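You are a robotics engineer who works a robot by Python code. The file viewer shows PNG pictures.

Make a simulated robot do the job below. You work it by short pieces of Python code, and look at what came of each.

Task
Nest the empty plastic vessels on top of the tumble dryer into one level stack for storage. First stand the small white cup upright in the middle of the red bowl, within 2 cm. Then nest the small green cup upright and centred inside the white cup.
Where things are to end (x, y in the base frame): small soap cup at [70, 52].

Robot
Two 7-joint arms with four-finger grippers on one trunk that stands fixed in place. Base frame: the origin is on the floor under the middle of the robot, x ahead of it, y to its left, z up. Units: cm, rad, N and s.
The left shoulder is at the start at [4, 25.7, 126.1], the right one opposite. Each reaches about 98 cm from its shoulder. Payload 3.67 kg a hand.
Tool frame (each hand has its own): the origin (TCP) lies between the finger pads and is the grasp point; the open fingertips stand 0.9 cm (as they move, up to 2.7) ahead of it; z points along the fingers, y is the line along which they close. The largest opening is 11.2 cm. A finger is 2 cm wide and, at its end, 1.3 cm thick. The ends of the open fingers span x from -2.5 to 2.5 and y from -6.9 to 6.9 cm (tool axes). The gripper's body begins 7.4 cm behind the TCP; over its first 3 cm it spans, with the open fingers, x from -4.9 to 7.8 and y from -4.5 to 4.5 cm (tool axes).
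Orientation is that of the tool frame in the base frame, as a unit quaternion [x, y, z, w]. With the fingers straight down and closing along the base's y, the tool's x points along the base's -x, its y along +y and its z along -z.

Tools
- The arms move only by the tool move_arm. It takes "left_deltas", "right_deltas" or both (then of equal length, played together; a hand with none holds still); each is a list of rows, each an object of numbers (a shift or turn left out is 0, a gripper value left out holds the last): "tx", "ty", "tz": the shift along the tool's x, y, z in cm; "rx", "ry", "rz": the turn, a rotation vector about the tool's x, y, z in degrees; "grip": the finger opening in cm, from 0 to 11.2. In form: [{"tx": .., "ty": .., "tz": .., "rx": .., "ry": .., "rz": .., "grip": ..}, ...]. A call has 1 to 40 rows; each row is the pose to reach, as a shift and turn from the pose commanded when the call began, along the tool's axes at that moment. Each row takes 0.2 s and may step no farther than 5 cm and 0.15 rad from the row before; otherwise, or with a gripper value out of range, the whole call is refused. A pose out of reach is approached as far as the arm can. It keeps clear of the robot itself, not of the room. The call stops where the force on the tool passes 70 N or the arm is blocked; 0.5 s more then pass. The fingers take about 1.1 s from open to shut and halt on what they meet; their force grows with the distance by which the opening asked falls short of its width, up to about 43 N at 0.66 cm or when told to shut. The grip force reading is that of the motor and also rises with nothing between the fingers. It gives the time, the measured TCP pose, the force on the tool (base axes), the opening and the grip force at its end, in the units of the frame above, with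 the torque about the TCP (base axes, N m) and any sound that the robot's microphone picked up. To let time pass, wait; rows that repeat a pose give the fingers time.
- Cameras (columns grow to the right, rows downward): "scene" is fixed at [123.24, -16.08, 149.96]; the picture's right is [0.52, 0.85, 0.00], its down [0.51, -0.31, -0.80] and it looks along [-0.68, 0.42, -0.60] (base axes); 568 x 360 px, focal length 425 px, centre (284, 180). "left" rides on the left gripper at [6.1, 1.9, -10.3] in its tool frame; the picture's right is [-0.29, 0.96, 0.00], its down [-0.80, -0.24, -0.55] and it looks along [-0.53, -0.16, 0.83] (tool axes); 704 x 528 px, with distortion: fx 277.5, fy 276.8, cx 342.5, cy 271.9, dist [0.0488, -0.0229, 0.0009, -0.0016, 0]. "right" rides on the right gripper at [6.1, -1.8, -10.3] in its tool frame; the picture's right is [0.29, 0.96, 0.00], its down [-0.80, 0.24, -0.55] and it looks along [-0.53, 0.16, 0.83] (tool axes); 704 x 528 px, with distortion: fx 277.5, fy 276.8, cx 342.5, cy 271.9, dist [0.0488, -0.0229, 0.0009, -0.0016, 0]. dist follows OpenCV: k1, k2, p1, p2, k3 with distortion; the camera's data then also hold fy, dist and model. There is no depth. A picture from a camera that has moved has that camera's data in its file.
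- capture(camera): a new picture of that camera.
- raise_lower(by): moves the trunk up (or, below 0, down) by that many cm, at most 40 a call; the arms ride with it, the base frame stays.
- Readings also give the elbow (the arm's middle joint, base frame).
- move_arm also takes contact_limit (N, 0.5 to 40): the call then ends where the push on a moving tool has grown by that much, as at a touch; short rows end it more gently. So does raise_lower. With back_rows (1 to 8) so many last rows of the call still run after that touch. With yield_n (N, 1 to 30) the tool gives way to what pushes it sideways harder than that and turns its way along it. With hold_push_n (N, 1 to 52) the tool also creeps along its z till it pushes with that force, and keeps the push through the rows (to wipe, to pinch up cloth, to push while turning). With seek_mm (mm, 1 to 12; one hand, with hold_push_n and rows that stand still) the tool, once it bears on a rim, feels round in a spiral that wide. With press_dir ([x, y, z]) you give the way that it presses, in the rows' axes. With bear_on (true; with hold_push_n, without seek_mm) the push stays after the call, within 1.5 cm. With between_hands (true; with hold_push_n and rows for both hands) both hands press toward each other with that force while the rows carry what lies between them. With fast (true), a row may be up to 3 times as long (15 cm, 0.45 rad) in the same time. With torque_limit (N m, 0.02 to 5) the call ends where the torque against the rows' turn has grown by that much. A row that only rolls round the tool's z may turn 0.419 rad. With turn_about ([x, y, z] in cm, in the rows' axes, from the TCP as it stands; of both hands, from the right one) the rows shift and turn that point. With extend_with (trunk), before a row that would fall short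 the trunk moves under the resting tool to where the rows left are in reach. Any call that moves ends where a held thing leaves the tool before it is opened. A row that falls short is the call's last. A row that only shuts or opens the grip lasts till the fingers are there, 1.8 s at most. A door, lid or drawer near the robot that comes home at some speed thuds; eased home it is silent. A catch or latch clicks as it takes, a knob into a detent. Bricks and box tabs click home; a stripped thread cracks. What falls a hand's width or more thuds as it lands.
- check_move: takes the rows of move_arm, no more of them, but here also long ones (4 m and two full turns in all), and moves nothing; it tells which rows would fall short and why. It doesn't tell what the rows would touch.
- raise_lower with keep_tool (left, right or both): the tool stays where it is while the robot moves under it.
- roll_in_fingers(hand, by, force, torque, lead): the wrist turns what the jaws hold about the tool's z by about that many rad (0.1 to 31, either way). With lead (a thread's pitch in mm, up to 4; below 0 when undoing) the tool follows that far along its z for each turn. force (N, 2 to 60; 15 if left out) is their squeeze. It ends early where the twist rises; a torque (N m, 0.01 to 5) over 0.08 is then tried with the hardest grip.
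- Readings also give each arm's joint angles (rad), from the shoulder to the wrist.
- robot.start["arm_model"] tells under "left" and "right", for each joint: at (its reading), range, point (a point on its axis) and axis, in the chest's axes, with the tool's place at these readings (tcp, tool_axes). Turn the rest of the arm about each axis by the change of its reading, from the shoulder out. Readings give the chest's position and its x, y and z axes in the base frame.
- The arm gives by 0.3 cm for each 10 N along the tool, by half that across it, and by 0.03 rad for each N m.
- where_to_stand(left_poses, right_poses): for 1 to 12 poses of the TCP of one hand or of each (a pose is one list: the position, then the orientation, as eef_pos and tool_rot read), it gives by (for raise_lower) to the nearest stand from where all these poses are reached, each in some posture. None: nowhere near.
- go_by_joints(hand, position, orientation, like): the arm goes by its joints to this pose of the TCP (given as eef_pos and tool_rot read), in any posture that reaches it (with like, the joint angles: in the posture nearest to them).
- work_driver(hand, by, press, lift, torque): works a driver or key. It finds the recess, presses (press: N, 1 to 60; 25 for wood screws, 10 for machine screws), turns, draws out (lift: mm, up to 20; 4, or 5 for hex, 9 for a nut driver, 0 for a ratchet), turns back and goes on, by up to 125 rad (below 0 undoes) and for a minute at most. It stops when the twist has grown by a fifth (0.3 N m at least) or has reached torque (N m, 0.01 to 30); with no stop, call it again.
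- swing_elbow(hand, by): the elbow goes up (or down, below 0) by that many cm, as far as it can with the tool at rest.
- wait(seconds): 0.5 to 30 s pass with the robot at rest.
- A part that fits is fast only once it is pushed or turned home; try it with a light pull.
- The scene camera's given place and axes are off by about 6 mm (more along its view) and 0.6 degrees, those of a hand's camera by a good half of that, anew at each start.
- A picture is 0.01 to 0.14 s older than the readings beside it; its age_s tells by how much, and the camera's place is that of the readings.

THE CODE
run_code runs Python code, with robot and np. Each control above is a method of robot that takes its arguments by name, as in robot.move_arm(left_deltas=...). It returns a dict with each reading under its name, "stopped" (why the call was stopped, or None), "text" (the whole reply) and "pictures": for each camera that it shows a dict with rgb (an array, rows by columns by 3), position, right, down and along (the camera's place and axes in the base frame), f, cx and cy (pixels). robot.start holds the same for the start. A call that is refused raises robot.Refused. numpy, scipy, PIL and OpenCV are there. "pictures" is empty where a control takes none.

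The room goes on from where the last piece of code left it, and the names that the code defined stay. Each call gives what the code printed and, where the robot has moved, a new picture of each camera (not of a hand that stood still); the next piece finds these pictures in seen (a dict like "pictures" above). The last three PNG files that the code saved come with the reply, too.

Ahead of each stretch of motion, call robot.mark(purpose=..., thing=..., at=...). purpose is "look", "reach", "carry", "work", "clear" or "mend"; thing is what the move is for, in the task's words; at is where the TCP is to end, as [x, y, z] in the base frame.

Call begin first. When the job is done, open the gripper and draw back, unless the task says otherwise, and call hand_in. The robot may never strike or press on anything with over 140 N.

Request:
begin()

```text
The code runs in /workdir/runs/start0.
clock: 0.0
left_eef_pos: [41.8, 35.49, 117.26]
left_tool_rot: [0.0, 1.0, 0.0, 0.0]
left_wrist_force: [-0.2, 0.0, 0.0]
left_torque: [0.0, 0.05, -0.02]
left_opening: 11.2
left_grip_force: 0.1
left_joint angles: [-0.138, 1.904, 0.391, 2.173, 1.976, -1.574, 0.693]
left_elbow: [8.7, 58.31, 138.11]
right_eef_pos: [43.08, -1.71, 119.29]
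right_tool_rot: [0.0, 1.0, -0.001, -0.001]
right_wrist_force: [-0.1, 0.2, -0.2]
right_torque: [0.02, 0.0, -0.01]
right_opening: 11.2
right_grip_force: 0.2
right_joint angles: [1.768, 0.52, -1.382, 1.944, -1.304, 1.77, -1.674]
right_elbow: [35.42, -40.28, 132.83]
trunk travel left (down, up): [-38.2, 13.2]
chest position: [0.46, 0.19, 125.98]
chest axes: [[1.0, 0.0004, -0.0038], [-0.0004, 1.0, -0.0014], [0.0038, 0.0014, 1.0]]
at 0 s; pictures: scene, right, left
```

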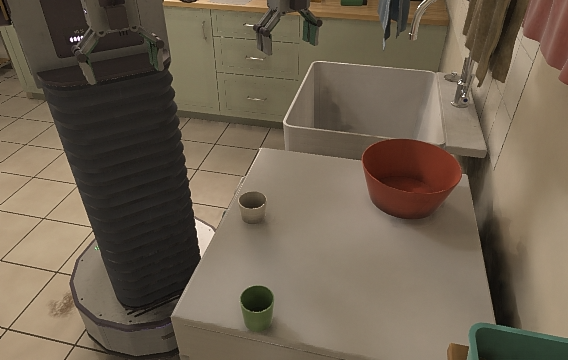

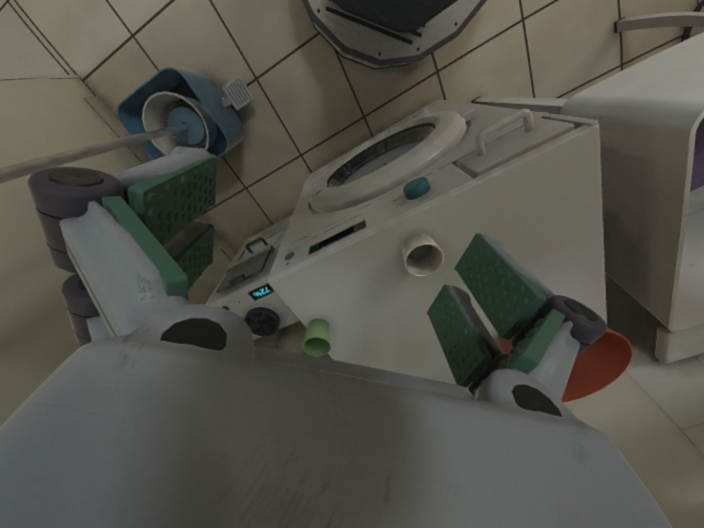

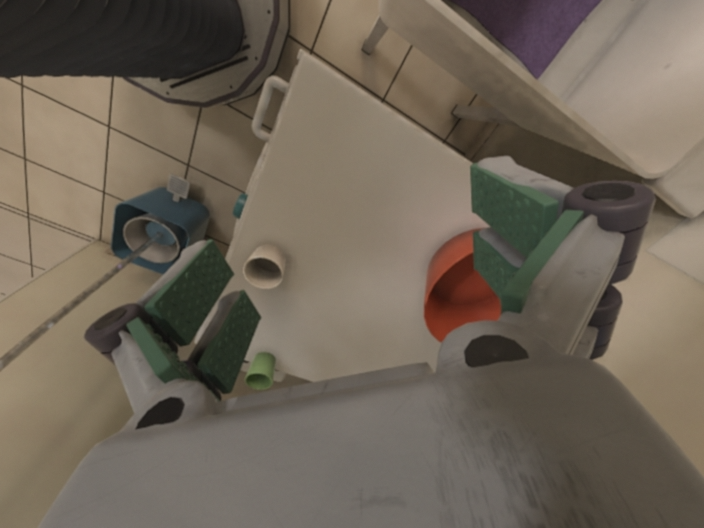

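```python
import cv2, json
from PIL import Image
print(robot.start.keys())
P=robot.start['pictures']
for k,p in P.items():
    print(k,{a:(b if a!='rgb' else b.shape) for a,b in p.items()})
print(robot.start['arm_model'])
def crop(p,x0,y0,x1,y1,s,name,grid=None,gain=1.0):
    im=p['rgb'][y0:y1,x0:x1]
    im=np.clip(im.astype(float)*gain,0,255).astype(np.uint8)
    im=cv2.resize(im,None,fx=s,fy=s,interpolation=cv2.INTER_CUBIC)
    Image.fromarray(im).save(name)
crop(P['scene'],160,110,520,360,4,'s.png')
crop(P['left'],200,180,560,420,4,'l.png')
crop(P['right'],280,200,650,420,4,'r.png',gain=1.5)
```

```text
dict_keys(['stopped', 'text', 'clock', 'left_eef_pos', 'left_tool_rot', 'left_wrist_force', 'left_torque', 'left_opening', 'left_grip_force', 'left_joint angles', 'left_elbow', 'right_eef_pos', 'right_tool_rot', 'right_wrist_force', 'right_torque', 'right_opening', 'right_grip_force', 'right_joint angles', 'right_elbow', 'trunk travel left (down, up)', 'chest position', 'chest axes', 'pictures', 'arm_model'])
scene {'position': array([123.24, -16.08, 149.96]), 'right': array([0.5223, 0.8528, 0.    ]), 'down': array([ 0.5084, -0.3114, -0.8029]), 'along': array([-0.6846,  0.4193, -0.5962]), 'f': 424.6, 'cx': 284.0, 'cy': 180.0, 'age_s': 0.016, 'rgb': (360, 568, 3)}
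right {'position': array([ 36.81,  -3.52, 129.57]), 'right': array([-0.288 ,  0.9576, -0.0016]), 'down': array([0.7969, 0.2406, 0.5541]), 'along': array([ 0.531 ,  0.1583, -0.8324]), 'f': 277.5, 'cx': 342.5, 'cy': 271.9, 'fy': 276.8, 'dist': array([ 0.0488, -0.0229,  0.0009, -0.0016,  0.    ]), 'model': 'radial', 'age_s': 0.024, 'rgb': (528, 704, 3)}
left {'position': array([ 35.75,  37.44, 127.53]), 'right': array([ 0.2864,  0.9582, -0.    ]), 'down': array([ 0.7976, -0.2384,  0.5541]), 'along': array([ 0.5308, -0.1587, -0.8324]), 'f': 277.5, 'cx': 342.5, 'cy': 271.9, 'fy': 276.8, 'dist': array([ 0.0488, -0.0229,  0.0009, -0.0016,  0.    ]), 'model': 'radial', 'age_s': 0.025, 'rgb': (528, 704, 3)}
{'left': {'at': [-0.13753, 1.90398, 0.39026, 2.17276, 1.97641, -1.57429, 0.69272], 'range': [[-1.15192, 2.96706], [-0.40143, 2.56563], [-2.56563, 2.56563], [0.03491, 2.51327], [-2.86234, 2.86234], [-2.00713, 2.00713], [-3.00197, 3.00197]], 'point': [[3.52, 17.93, 0.13], [3.52, 25.48, 0.14], [3.98, 35.44, 3.57], [8.17, 58.27, 12.33], [19.9, 52.41, 13.73], [40.83, 35.09, 13.93], [40.86, 35.1, 8.43]], 'axis': [[0.0, -1.0, -0.0014], [0.9911, 0.0002, -0.1332], [-0.0436, -0.9445, -0.3255], [0.2606, 0.3038, -0.9164], [-0.7703, 0.6377, -0.0076], [-0.6376, -0.7703, -0.006], [-0.007, -0.002, 1.0]], 'slides': [False, False, False, False, False, False, False], 'tcp': [40.98, 35.13, -8.22], 'tool_axes': [[-1.0, -0.0012, -0.007], [-0.0012, 1.0, 0.002], [0.007, 0.002, -1.0]]}, 'right': {'at': [1.76837, 0.51993, -1.38213, 1.94412, -1.30463, 1.76959, -1.67377], 'range': [[-1.15192, 2.96706], [-0.40143, 2.56563], [-2.56563, 2.56563], [0.03491, 2.51327], [-2.86234, 2.86234], [-2.00713, 2.00713], [-3.00197, 3.00197]], 'point': [[3.52, -18.28, 0.08], [3.52, -25.83, 0.07], [12.48, -31.07, 1.89], [34.83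, -40.54, 7.06], [39.19, -28.57, 10.47], [41.91, -2.09, 15.9], [41.94, -2.08, 10.4]], 'axis': [[0.0, -1.0, -0.0014], [0.2, 0.0014, -0.9798], [0.8504, -0.497, 0.1729], [-0.2877, -0.1641, 0.9436], [0.1, 0.9747, 0.2], [-0.9946, 0.1034, -0.0065], [0.0067, 0.0019, -1.0]], 'slides': [False, False, False, False, False, False, False], 'tcp': [42.06, -2.05, -6.25], 'tool_axes': [[-1.0, 0.0007, -0.0067], [0.0007, 1.0, 0.0019], [0.0067, 0.0019, -1.0]]}}
at 0 s; pictures: s.png, l.png, r.png
```

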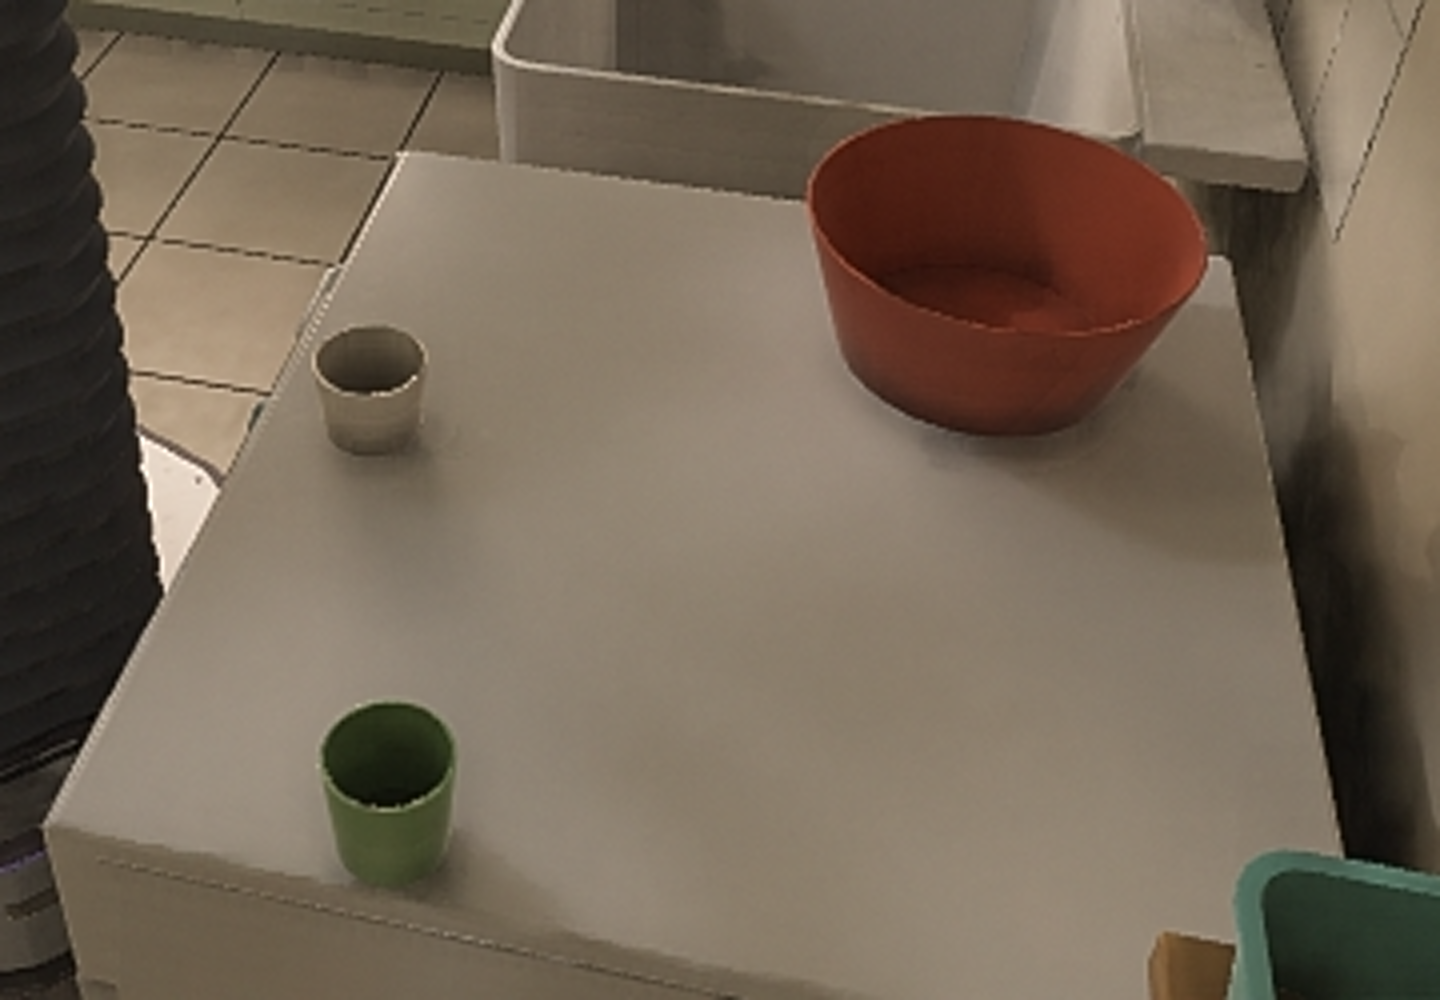

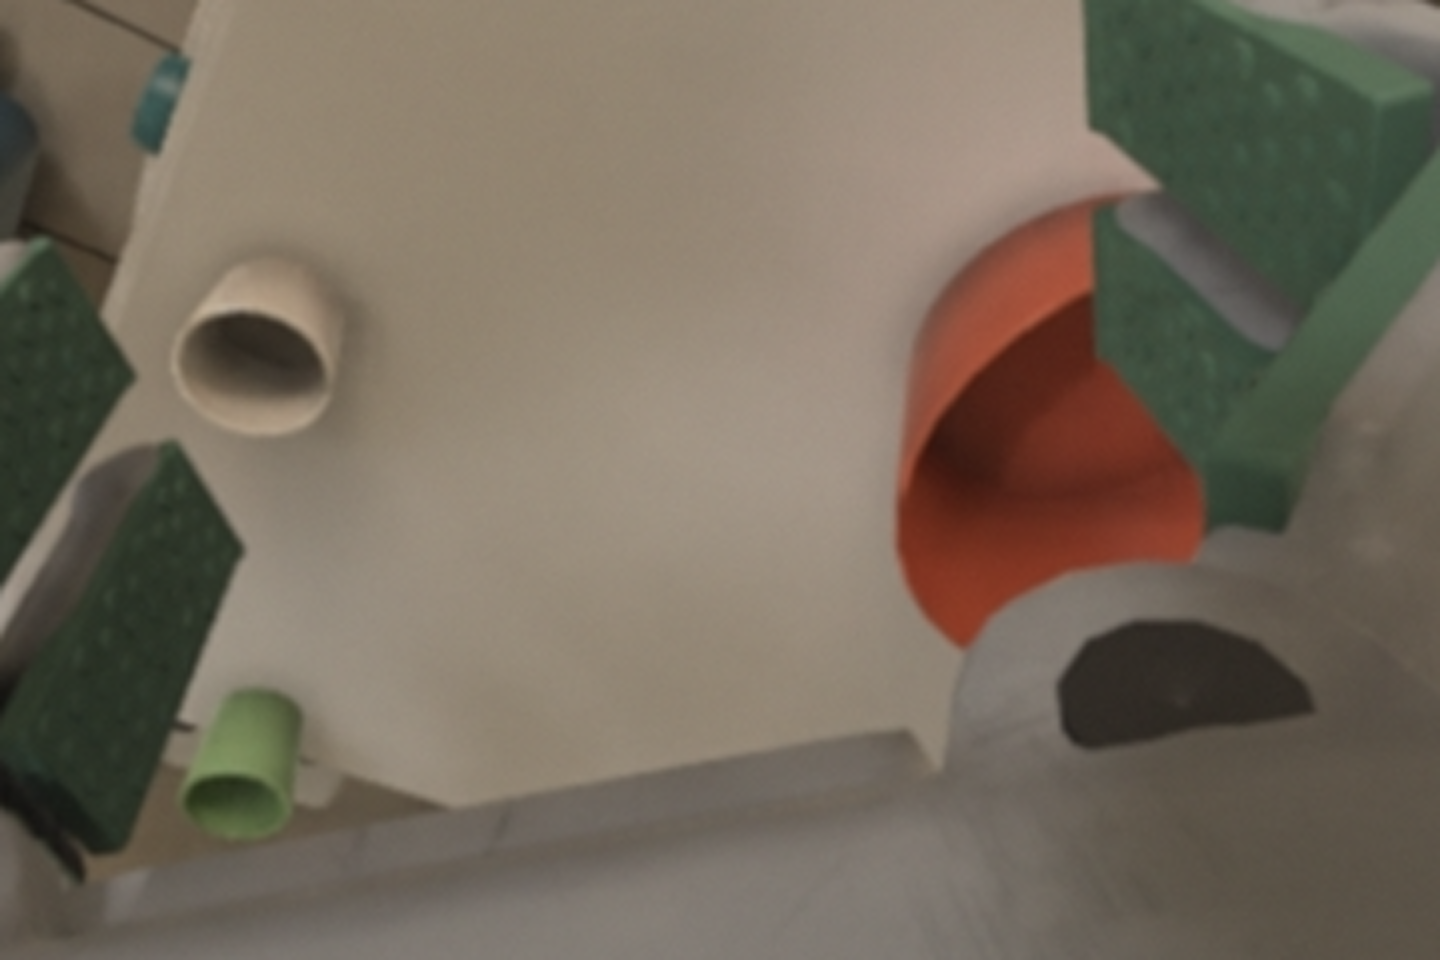

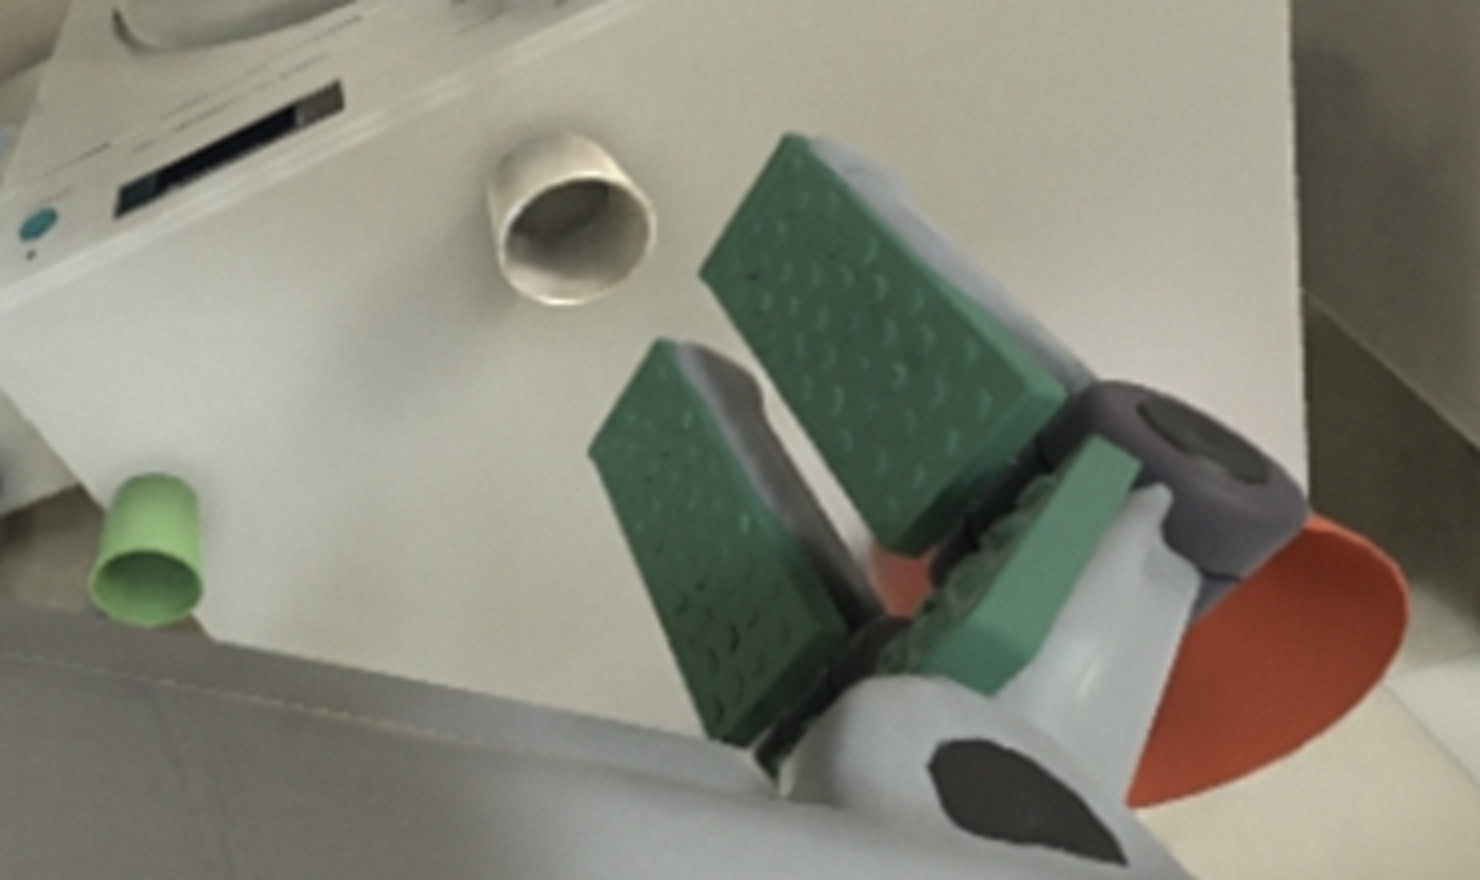

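```python
from scipy.optimize import least_squares
from scipy.spatial.transform import Rotation as Rot
def camK(p):
    return np.array([[p['f'],0,p['cx']],[0,p.get('fy',p['f']),p['cy']],[0,0,1.]]), np.array(p.get('dist',np.zeros(5)),float)
def camR(p):
    R=np.array([p['right'],p['down'],p['along']],float)
    u,s,vt=np.linalg.svd(R); return u@vt
def ray(p,uv):
    K,d=camK(p)
    n=cv2.undistortPoints(np.array(uv,float).reshape(-1,1,2),K,d).reshape(-1,2)
    v=np.c_[n,np.ones(len(n))]@camR(p)
    v/=np.linalg.norm(v,axis=1)[:,None]
    return v
def proj(p,X):
    K,d=camK(p)
    Xc=(np.atleast_2d(X)-p['position'])@camR(p).T
    uv,_=cv2.projectPoints(Xc,np.zeros(3),np.zeros(3),K,d)
    return uv.reshape(-1,2)
def tri(obs):
    A=np.zeros((3,3));b=np.zeros(3)
    for p,uv in obs:
        v=ray(p,uv)[0];M=np.eye(3)-np.outer(v,v);A+=M;b+=M@p['position']
    X=np.linalg.solve(A,b)
    return X,[np.round(proj(p,X)[0]-uv,1) for p,uv in obs]
def onz(p,uv,z):
    v=ray(p,uv);t=(z-p['position'][2])/v[:,2]
    return p['position']+v*t[:,None]
def un(x0,y0,s,pts): return (np.array(pts,float)+0.5)/s-0.5+[x0,y0]
S,L,R_=P['scene'],P['left'],P['right']
print('white',tri([(S,un(160,110,4,[371,360])),(L,un(200,180,4,[254,371])),(R_,un(280,200,4,[575,238]))]))
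print('green',tri([(S,un(160,110,4,[388,754])),(L,un(200,180,4,[236,803])),(R_,un(280,200,4,[147,586]))]))
print('corner',tri([(S,un(160,110,4,[401,153])),(L,[302,51]),(R_,[598,120])]))
def multi(items,name):
    ims=[]
    for p,cx,cy,h,s,g in items:
        im=p['rgb'][cy-h:cy+h,cx-h:cx+h]
        im=np.clip(im.astype(float)*g,0,255).astype(np.uint8)
        ims.append(cv2.resize(im,None,fx=s,fy=s,interpolation=cv2.INTER_CUBIC))
    Image.fromarray(np.hstack(ims)).save(name)
multi([(S,252,207,30,10,1.3),(L,265,267,30,10,1.2),(R_,423,255,30,10,1.6)],'w.png')
multi([(S,257,308,30,10,1.5),(L,260,370,30,10,1.2),(R_,317,338,30,10,1.6)],'g.png')
crop(S,350,125,475,230,10,'b.png',gain=1.4)
```

```text
white (array([56.34034436, 16.91930788, 88.97139877]), [array([1.5, 1.1]), array([-3.6, -0.8]), array([1.4, 1. ])])
green (array([81.36971233,  4.38705245, 90.02346804]), [array([1.7, 0.9]), array([-2.3,  0. ]), array([1. , 0.3])])
corner (array([30.54987771, 33.08408721, 83.53585759]), [array([1.9, 0.9]), array([-6.2, -3.8]), array([0.8, 1.7])])
at 0 s; pictures: w.png, g.png, b.png
```

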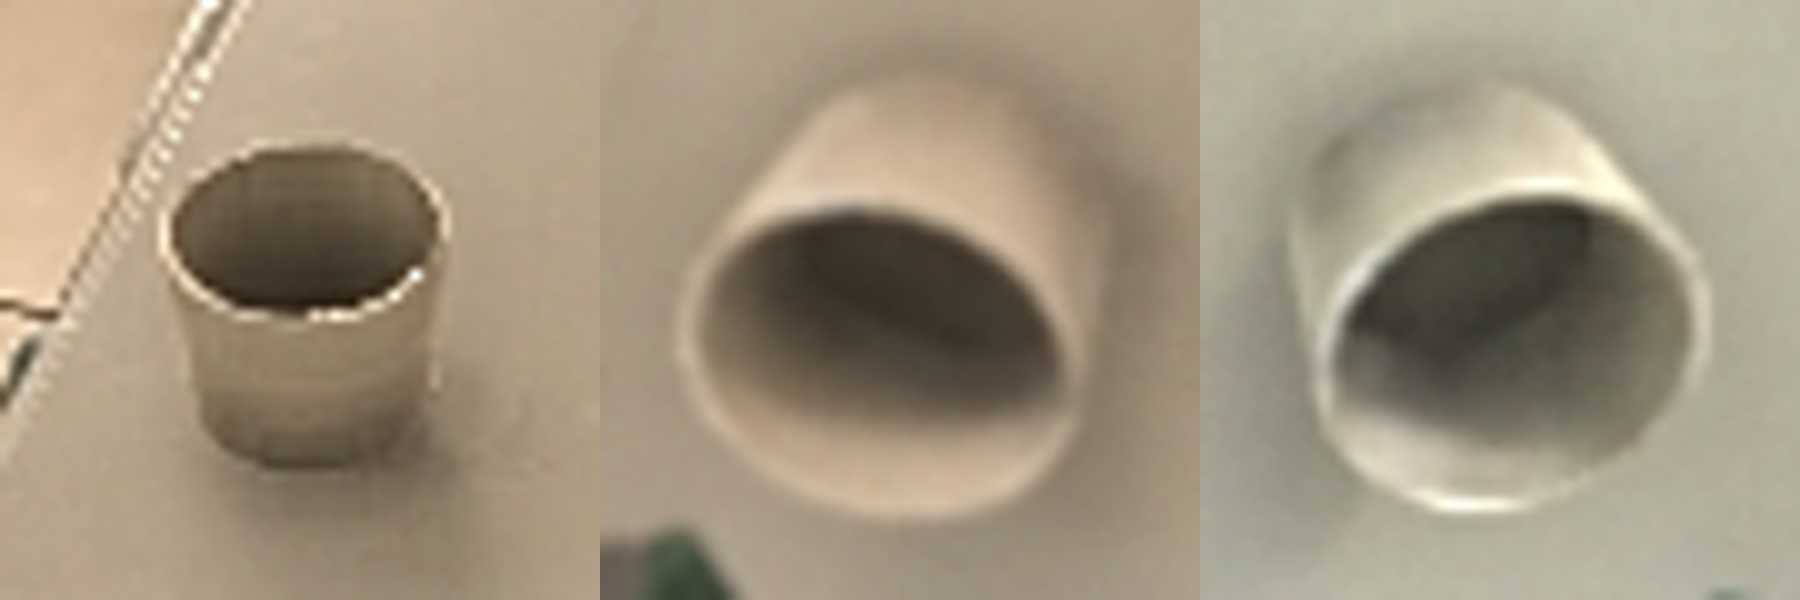

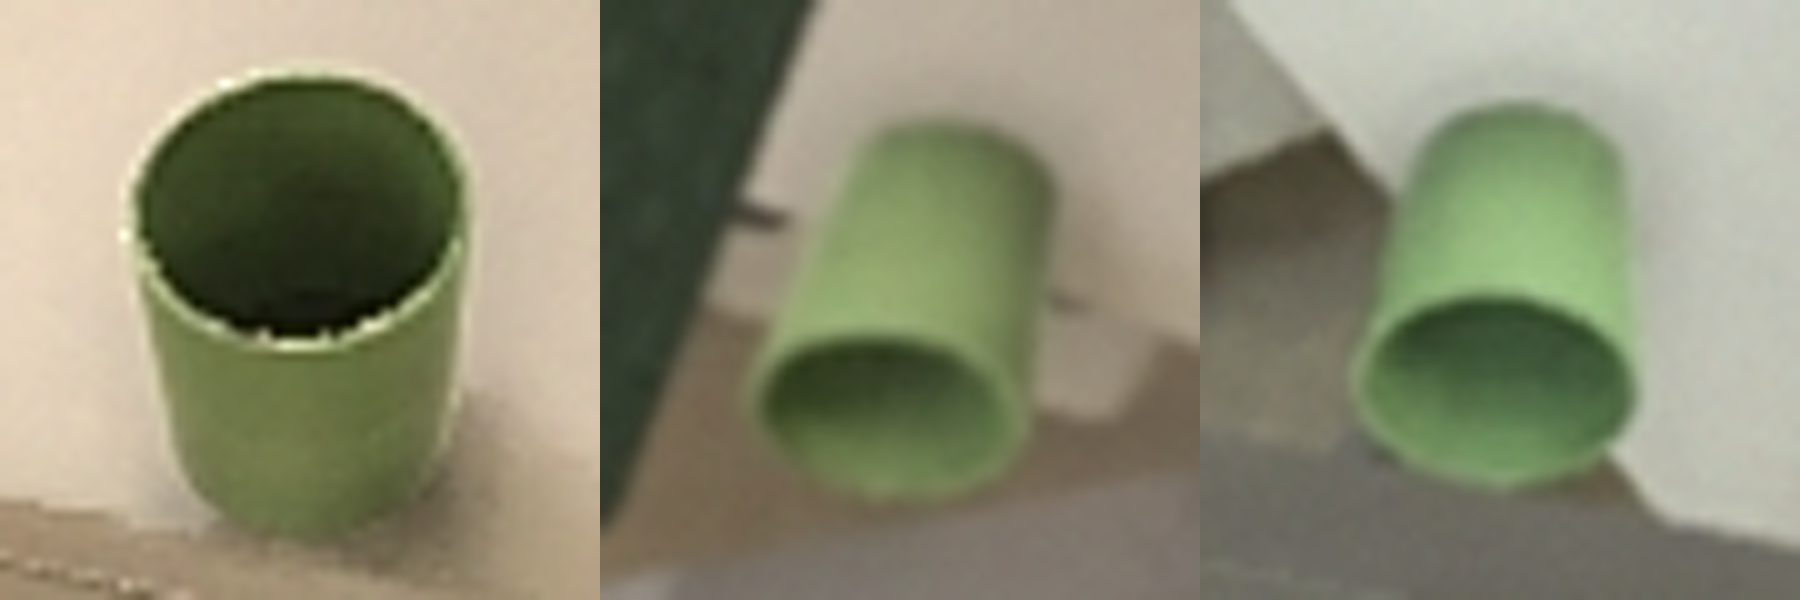

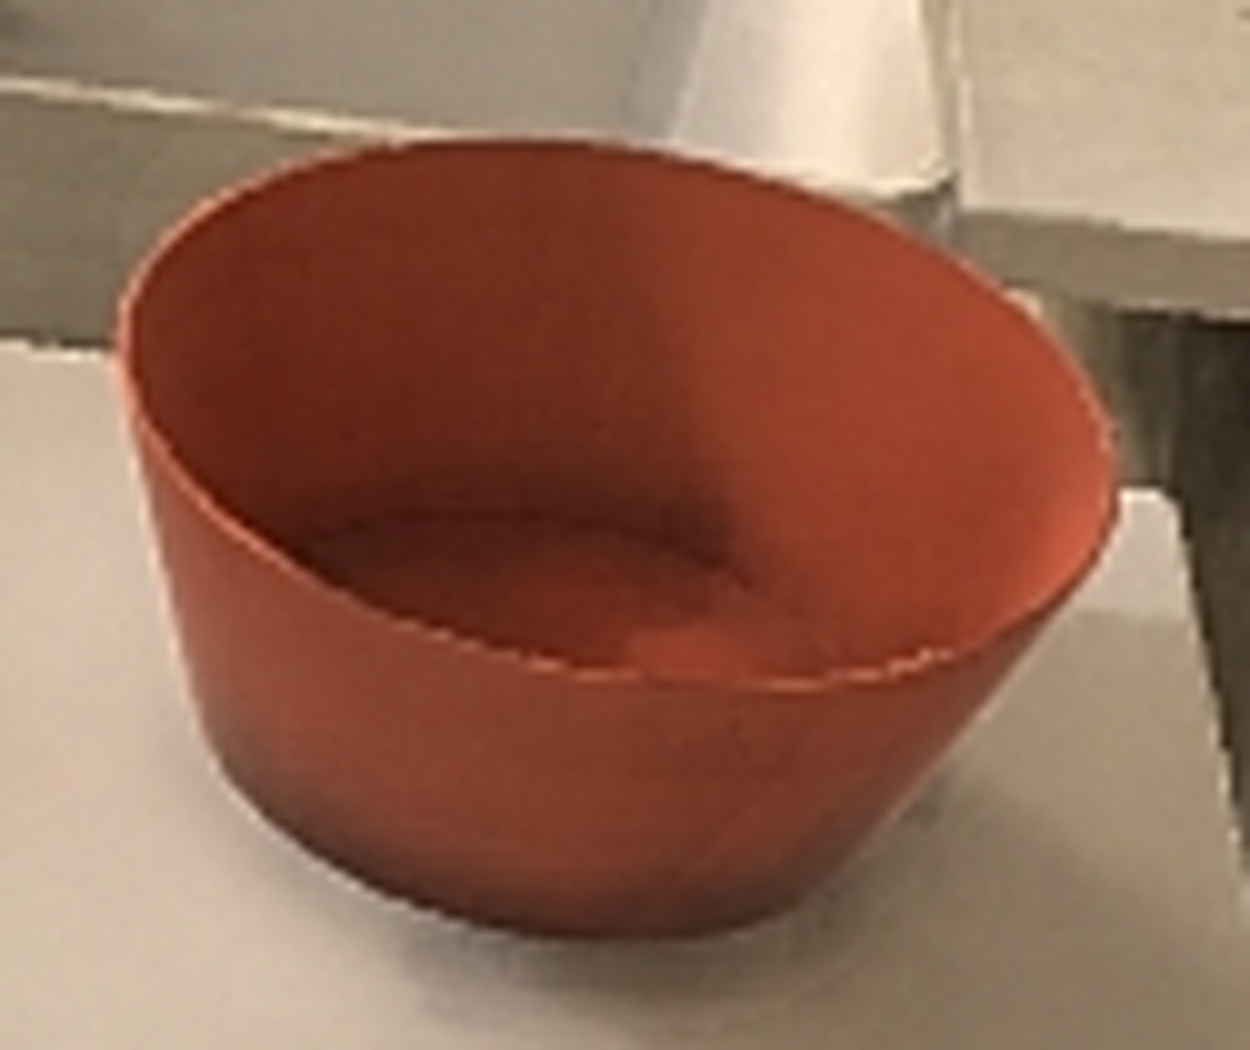

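```python
def U(x0,y0,s,pts,off=0): return un(x0,y0,s,np.array(pts,float)-[off,0])
obs=[ # (camname, pic, circle, pts)
('scene',S,'wr',U(222,177,10,[(165,230),(190,180),(250,148),(310,141),(380,155),(432,195),(446,230),(415,277),(360,312),(300,318),(240,308),(190,280)])),
('left',L,'wr',U(235,237,10,[(688,335),(720,250),(780,210),(850,198),(950,220),(1030,285),(1072,370),(1055,450),(1000,497),(920,513),(830,495),(740,435)],600)),
('right',R_,'wr',U(393,225,10,[(1325,380),(1350,300),(1430,222),(1540,188),(1630,210),(1690,270),(1703,320),(1670,410),(1590,475),(1480,503),(1400,487),(1345,445)],1200)),
('scene',S,'gr',U(227,278,10,[(132,210),(165,135),(230,85),(310,70),(390,92),(450,150),(468,210),(440,280),(380,328),(300,345),(220,328),(155,275)])),
('left',L,'gr',U(230,340,10,[(755,400),(790,350),(870,332),(960,350),(1015,400),(1018,440),(975,482),(900,495),(820,475),(770,440)],600)),
('right',R_,'gr',U(287,308,10,[(1360,385),(1400,320),(1490,292),(1580,315),(1635,380),(1610,445),(1510,483),(1420,460)],1200)),
('scene',S,'br',U(350,125,10,[(124,340),(160,250),(250,185),(390,147),(520,140),(680,155),(850,205),(1000,290),(1085,385),(1117,470),(1090,560),(1010,630),(930,660),(800,685),(620,678),(440,635),(300,575),(200,497),(140,410)])),
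('scene',S,'bb',U(350,125,10,[(225,775),(290,843),(400,900),(520,935),(640,942),(750,925),(810,890)])),
('left',L,'br',U(200,180,4,[(1090,292),(1020,330),(960,390),(915,460),(898,520),(905,575),(935,620),(960,645)])),
('left',L,'bb',U(200,180,4,[(1130,192),(1070,205),(1000,240),(950,285),(922,330)])),
('right',R_,'br',U(280,200,4,[(1320,518),(1380,550),(1408,605),(1390,670),(1330,728),(1240,778),(1140,805)])),
('scene',S,'wb',U(222,177,10,[(205,425),(240,455),(310,470),(380,458),(420,425)])),
('scene',S,'gb',U(227,278,10,[(190,490),(240,530),(310,545),(380,525),(430,480)])),
('left',L,'gb',U(230,340,10,[(870,135),(930,118),(1000,135),(1050,180)],600)),
('right',R_,'gb',U(287,308,10,[(1430,145),(1470,110),(1520,102),(1580,118),(1618,155)],1200)),
('left',L,'wb',U(235,237,10,[(850,100),(920,72),(1000,85),(1070,140),(1105,210)],600)),
('right',R_,'wb',U(393,225,10,[(1298,200),(1340,130),(1410,90),(1490,80),(1550,105)],1200)),
]
def adj(p,e):
    q=dict(p);R=camR(p)
    q['position']=p['position']+e[:3]@R
    R2=Rot.from_rotvec(e[3:]).as_matrix()@R
    q['right'],q['down'],q['along']=R2
    return q
th=np.linspace(0,2*np.pi,361)
def circ(c,r): return np.c_[c[0]+r*np.cos(th),c[1]+r*np.sin(th),np.full(len(th),c[2])]
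def cdist(p,c,r,pts):
    uv=proj(p,circ(c,r));a=uv[:-1];b=uv[1:];d=b-a
    out=[]
    for q in pts:
        t=np.clip(((q-a)*d).sum(1)/(d*d).sum(1),0,1);e=q-(a+d*t[:,None]);n=np.linalg.norm(e,axis=1);i=n.argmin()
        out.append(n[i]*np.sign(d[i,0]*e[i,1]-d[i,1]*e[i,0]))
    return np.array(out)
def unpack(x):
    zt=x[0];C={}
    for i,k in enumerate('wgb'):
        cx,cy,h,r,rb=x[1+5*i:6+5*i]
        C[k+'r']=([cx,cy,zt+h],r);C[k+'b']=([cx,cy,zt],rb)
    E={k:x[16+6*i:22+6*i] for i,k in enumerate(['scene','left','right'])}
    return C,E
sig={'scene':np.array([.4,.4,.7,.007,.007,.007]),'left':np.array([.22,.22,.35,.004,.004,.004]),'right':np.array([.22,.22,.35,.004,.004,.004])}
def res(x):
    C,E=unpack(x);r=[]
    for cn,p,k,pts in obs:
        r.append(cdist(adj(p,E[cn]),*C[k],pts)/(0.5 if k[1]=='r' else 1.0))
    for k in E:r.append(E[k]/sig[k])
    return np.concatenate(r)
x0=np.r_[83,56.3,16.9,6,3.3,2.7,81.4,4.4,7,3,2.4,70,52,10,12,9,np.zeros(18)]
f=least_squares(res,x0,x_scale=np.r_[np.ones(16),np.tile([1,1,1,.01,.01,.01],3)])
np.set_printoptions(precision=3,suppress=True,linewidth=150)
C,E=unpack(f.x);print(f.x[:16]);print(E);print(f.cost,len(f.fun))
print(np.sqrt(np.diag(np.linalg.inv(f.jac.T@f.jac)))[:16])
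```

```text
[83.908 56.581 17.016  4.99   3.145  2.763 81.808  4.377  6.     2.859  2.514 69.498 52.424  9.935 11.301  8.386]
{'scene': array([-0.084,  0.294, -0.491,  0.001, -0.007,  0.004]), 'left': array([-0.196, -0.141, -0.066, -0.   ,  0.003,  0.006]), 'right': array([ 0.176,  0.201,  0.037, -0.   ,  0.001, -0.003])}
22.680584144004616 159
[0.358 0.211 0.183 0.18  0.024 0.098 0.284 0.207 0.185 0.026 0.125 0.268 0.282 0.202 0.07  0.165]
at 0 s; pictures: none, as the robot has not moved
```

```python
Sa=adj(S,E['scene'])
cs=onz(Sa,un(160,110,4,[(401,153),(1228,258),(1345,850),(45,825)]),83.9);print(cs)
d=cs[2]-cs[1];d/=np.linalg.norm(d);n=np.array([-d[1],d[0],0]);print(d,n,'bowl to back edge',(cs[1]-[69.5,52.4,83.9])@n)
for off in (0,5,10):
    for uv in [(490,80),(470,40),(550,65),(525,30),(568,80)]:
        v=ray(Sa,uv)[0];t=((cs[1]+off*n-Sa['position'])@n)/(v@n);print(off,uv,Sa['position']+t*v)
R0=Rot.from_quat([0,1,0,0])
def ori(yaw,lean): # lean: fingers point away from robot
    return Rot.from_euler('z',yaw,degrees=True)*Rot.from_euler('y',-lean,degrees=True)*R0
print(ori(0,20).as_matrix())
def pose(p,R): return list(map(float,p))+list(map(float,R.as_quat()))
for lean in (0,10,15,18,20,22,25,30):
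    R=ori(-15,lean);z=R.as_matrix()[:,2]
    tip=np.array([81.8,4.4,89.0]);p=tip-2.2*z
    r=robot.where_to_stand(left_poses=[pose(p,R),pose(p+[0,0,8],R)])
    print(lean,p,r['text'])
r=robot.where_to_stand(left_poses=[pose([69.5,52.4,88.5],ori(0,0)),pose([69.5,52.4,103],ori(0,0)),pose([56.6,17,88.5],ori(0,0))]);print(r['text'])
crop(S,284,0,568,200,5,'s.png',gain=1.3)
```

```text
[[ 31.534  32.823  83.9  ]
 [ 71.408  73.738  83.9  ]
 [104.77   40.784  83.9  ]
 [ 72.977  -8.749  83.9  ]]
[ 0.711 -0.703  0.   ] [0.703 0.711 0.   ] bowl to back edge 16.522064176277173
0 (490, 80) [ 67.15   77.945 108.047]
0 (470, 40) [ 41.185 103.592 106.027]
0 (550, 65) [ 89.918  55.455 124.097]
0 (525, 30) [ 76.737  68.475 124.146]
0 (568, 80) [ 95.931  49.515 125.066]
5 (490, 80) [ 56.845  95.152 100.397]
5 (470, 40) [ 26.146 125.475  98.008]
5 (550, 65) [ 83.763  68.563 119.372]
5 (525, 30) [ 68.18   83.956 119.43 ]
5 (568, 80) [ 90.872  61.54  120.518]
10 (490, 80) [ 46.539 112.359  92.746]
10 (470, 40) [ 11.108 147.357  89.989]
10 (550, 65) [ 77.608  81.67  114.647]
10 (525, 30) [ 59.622  99.436 114.714]
10 (568, 80) [ 85.814  73.565 115.97 ]
[[-0.94   0.     0.342]
 [ 0.     1.     0.   ]
 [-0.342  0.    -0.94 ]]
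0 [81.8  4.4 91.2] by: None
10 [81.431  4.499 91.167] by: None
15 [81.25   4.547 91.125] by: None
18 [81.143  4.576 91.092] by: None
20 [81.073  4.595 91.067] by: None
22 [81.004  4.613 91.04 ] by: None
25 [80.902  4.641 90.994] by: -10.0
30 [80.737  4.685 90.905] by: -10.0
by: -10.0
at 0 s; pictures: scene, s.png
```

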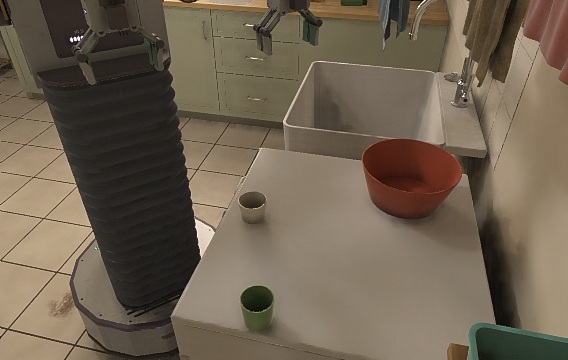

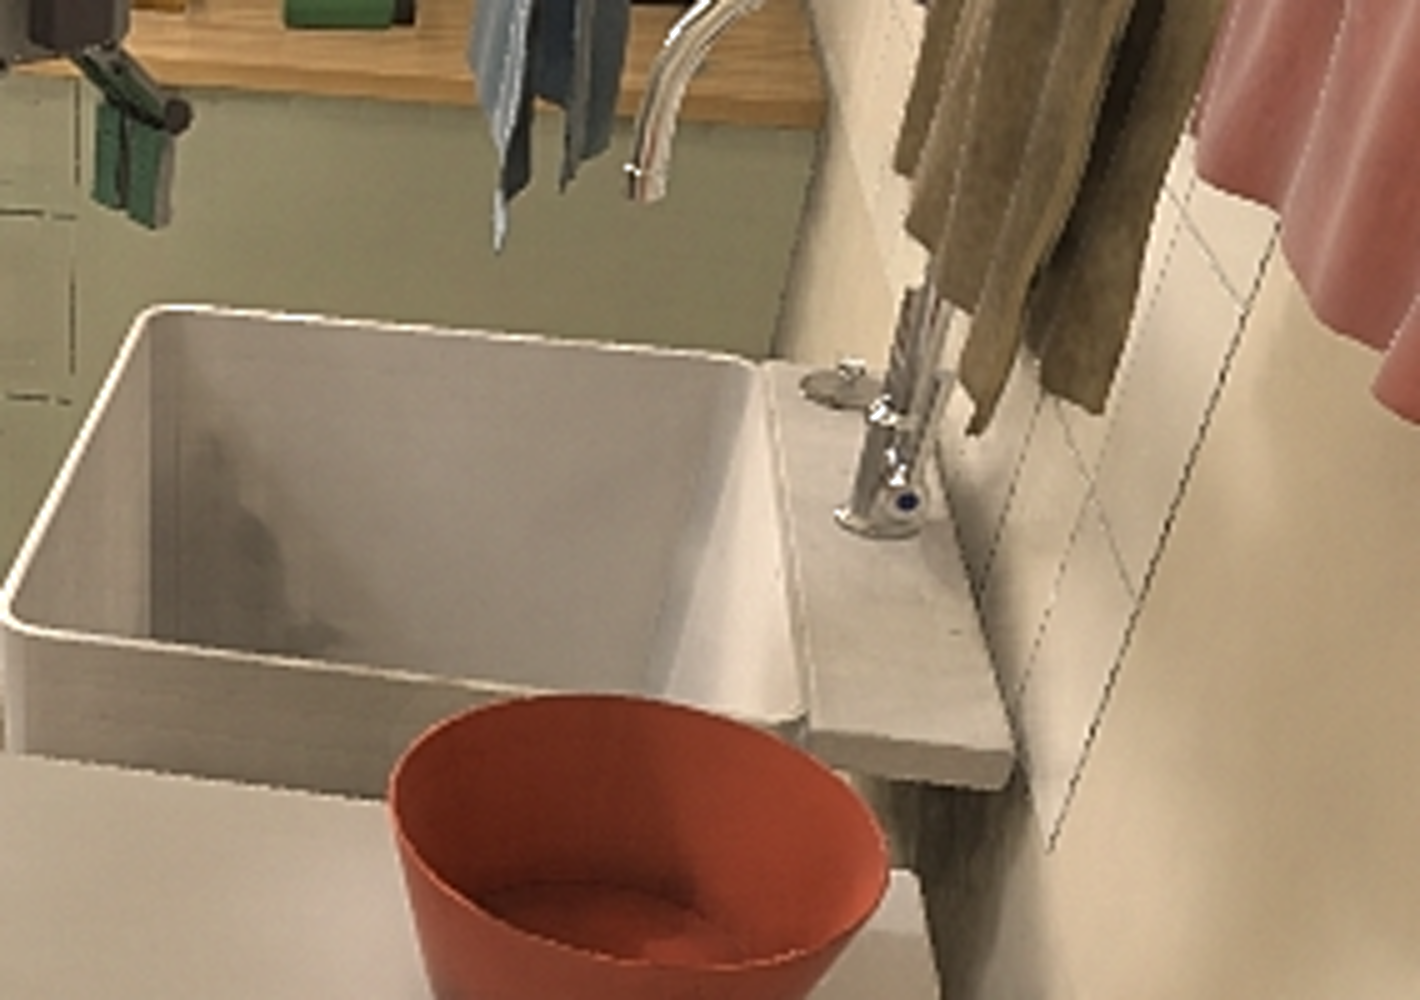

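```python
st=robot.start
def toolpose(r): return np.array(r['left_eef_pos'],float),Rot.from_quat(r['left_tool_rot'])
def overlay(p,curves,box,s,name,gain=1.2,pts=None,src=None):
    x0,y0,x1,y1=box
    im=np.clip(p['rgb'][y0:y1,x0:x1].astype(float)*gain,0,255).astype(np.uint8)
    im=cv2.resize(im,None,fx=s,fy=s,interpolation=cv2.INTER_CUBIC)
    for X in curves:
        uv=(proj(p,X)-[x0,y0]+0.5)*s-0.5
        for q in uv[::6]: cv2.circle(im,(int(round(q[0])),int(round(q[1]))),1,(0,255,255),-1)
    if pts is not None:
        for q in (proj(p,pts)-[x0,y0]+0.5)*s-0.5: cv2.circle(im,(int(round(q[0])),int(round(q[1]))),3,(255,0,255),-1)
    Image.fromarray(im).save(name)
p0,Rt=toolpose(st)
tips=np.array([[x,y,0.9] for y in(-5.6,5.6) for x in (2.5,.5,-.5,-2.5)])
overlay(L,[],(130,220,290,400),7,'a.png',pts=p0+Rt.apply(tips),gain=1.5)
overlay(L,[],(440,140,600,320),7,'b.png',pts=p0+Rt.apply(tips),gain=1.3)
cmd=[p0.copy(),R0]
def rows_for(poses,base=None):
    p,R=base or cmd
    rows=[]
    for q,Q,g in poses:
        t=R.inv().apply(np.array(q)-p);rv=(R.inv()*Q).as_rotvec(degrees=True)
        d=dict(tx=float(t[0]),ty=float(t[1]),tz=float(t[2]),rx=float(rv[0]),ry=float(rv[1]),rz=float(rv[2]))
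        if g is not None:d['grip']=float(g)
        rows.append(d)
    return rows
print(robot.check_move(left_deltas=rows_for([([56.6,17,98],ori(0,0),None),([56.6,17,88.5],ori(0,0),None),([56.6,17,102],ori(0,0),None),([69.5,52.4,102],ori(0,0),None),([69.5,52.4,88.7],ori(0,0),None)]))['text'])
for lean in (22,25,30):
  print(robot.check_move(left_deltas=rows_for([([80.9,4.6,100],ori(-15,lean),None),([80.9,4.6,91],ori(-15,lean),None)]))['text'])
```

```text
left hand would fall short: row 2, 3, 5 (row 2: joint 1, 2 at its end (1 is at the shoulder); short by 6.0 cm and 0.0 rad; another posture of the arm reaches the last pose; with extend_with the robot looks for a place from which the rows are in reach)
left hand would fall short: row 1, 2 (row 1: joint 1, 2 at its end (1 is at the shoulder); short by 18.3 cm and 0.157 rad; another posture of the arm reaches the last pose; with extend_with the robot looks for a place from which the rows are in reach)
left hand would fall short: row 1, 2 (row 1: joint 1, 2 at its end (1 is at the shoulder); short by 17.7 cm and 0.175 rad; another posture of the arm reaches the last pose; with extend_with the robot looks for a place from which the rows are in reach)
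left hand would fall short: row 1, 2 (row 1: joint 1, 2 at its end (1 is at the shoulder); short by 16.6 cm and 0.175 rad; another posture of the arm reaches the last pose; with extend_with the robot looks for a place from which the rows are in reach)
at 0 s; pictures: scene, a.png, b.png
```

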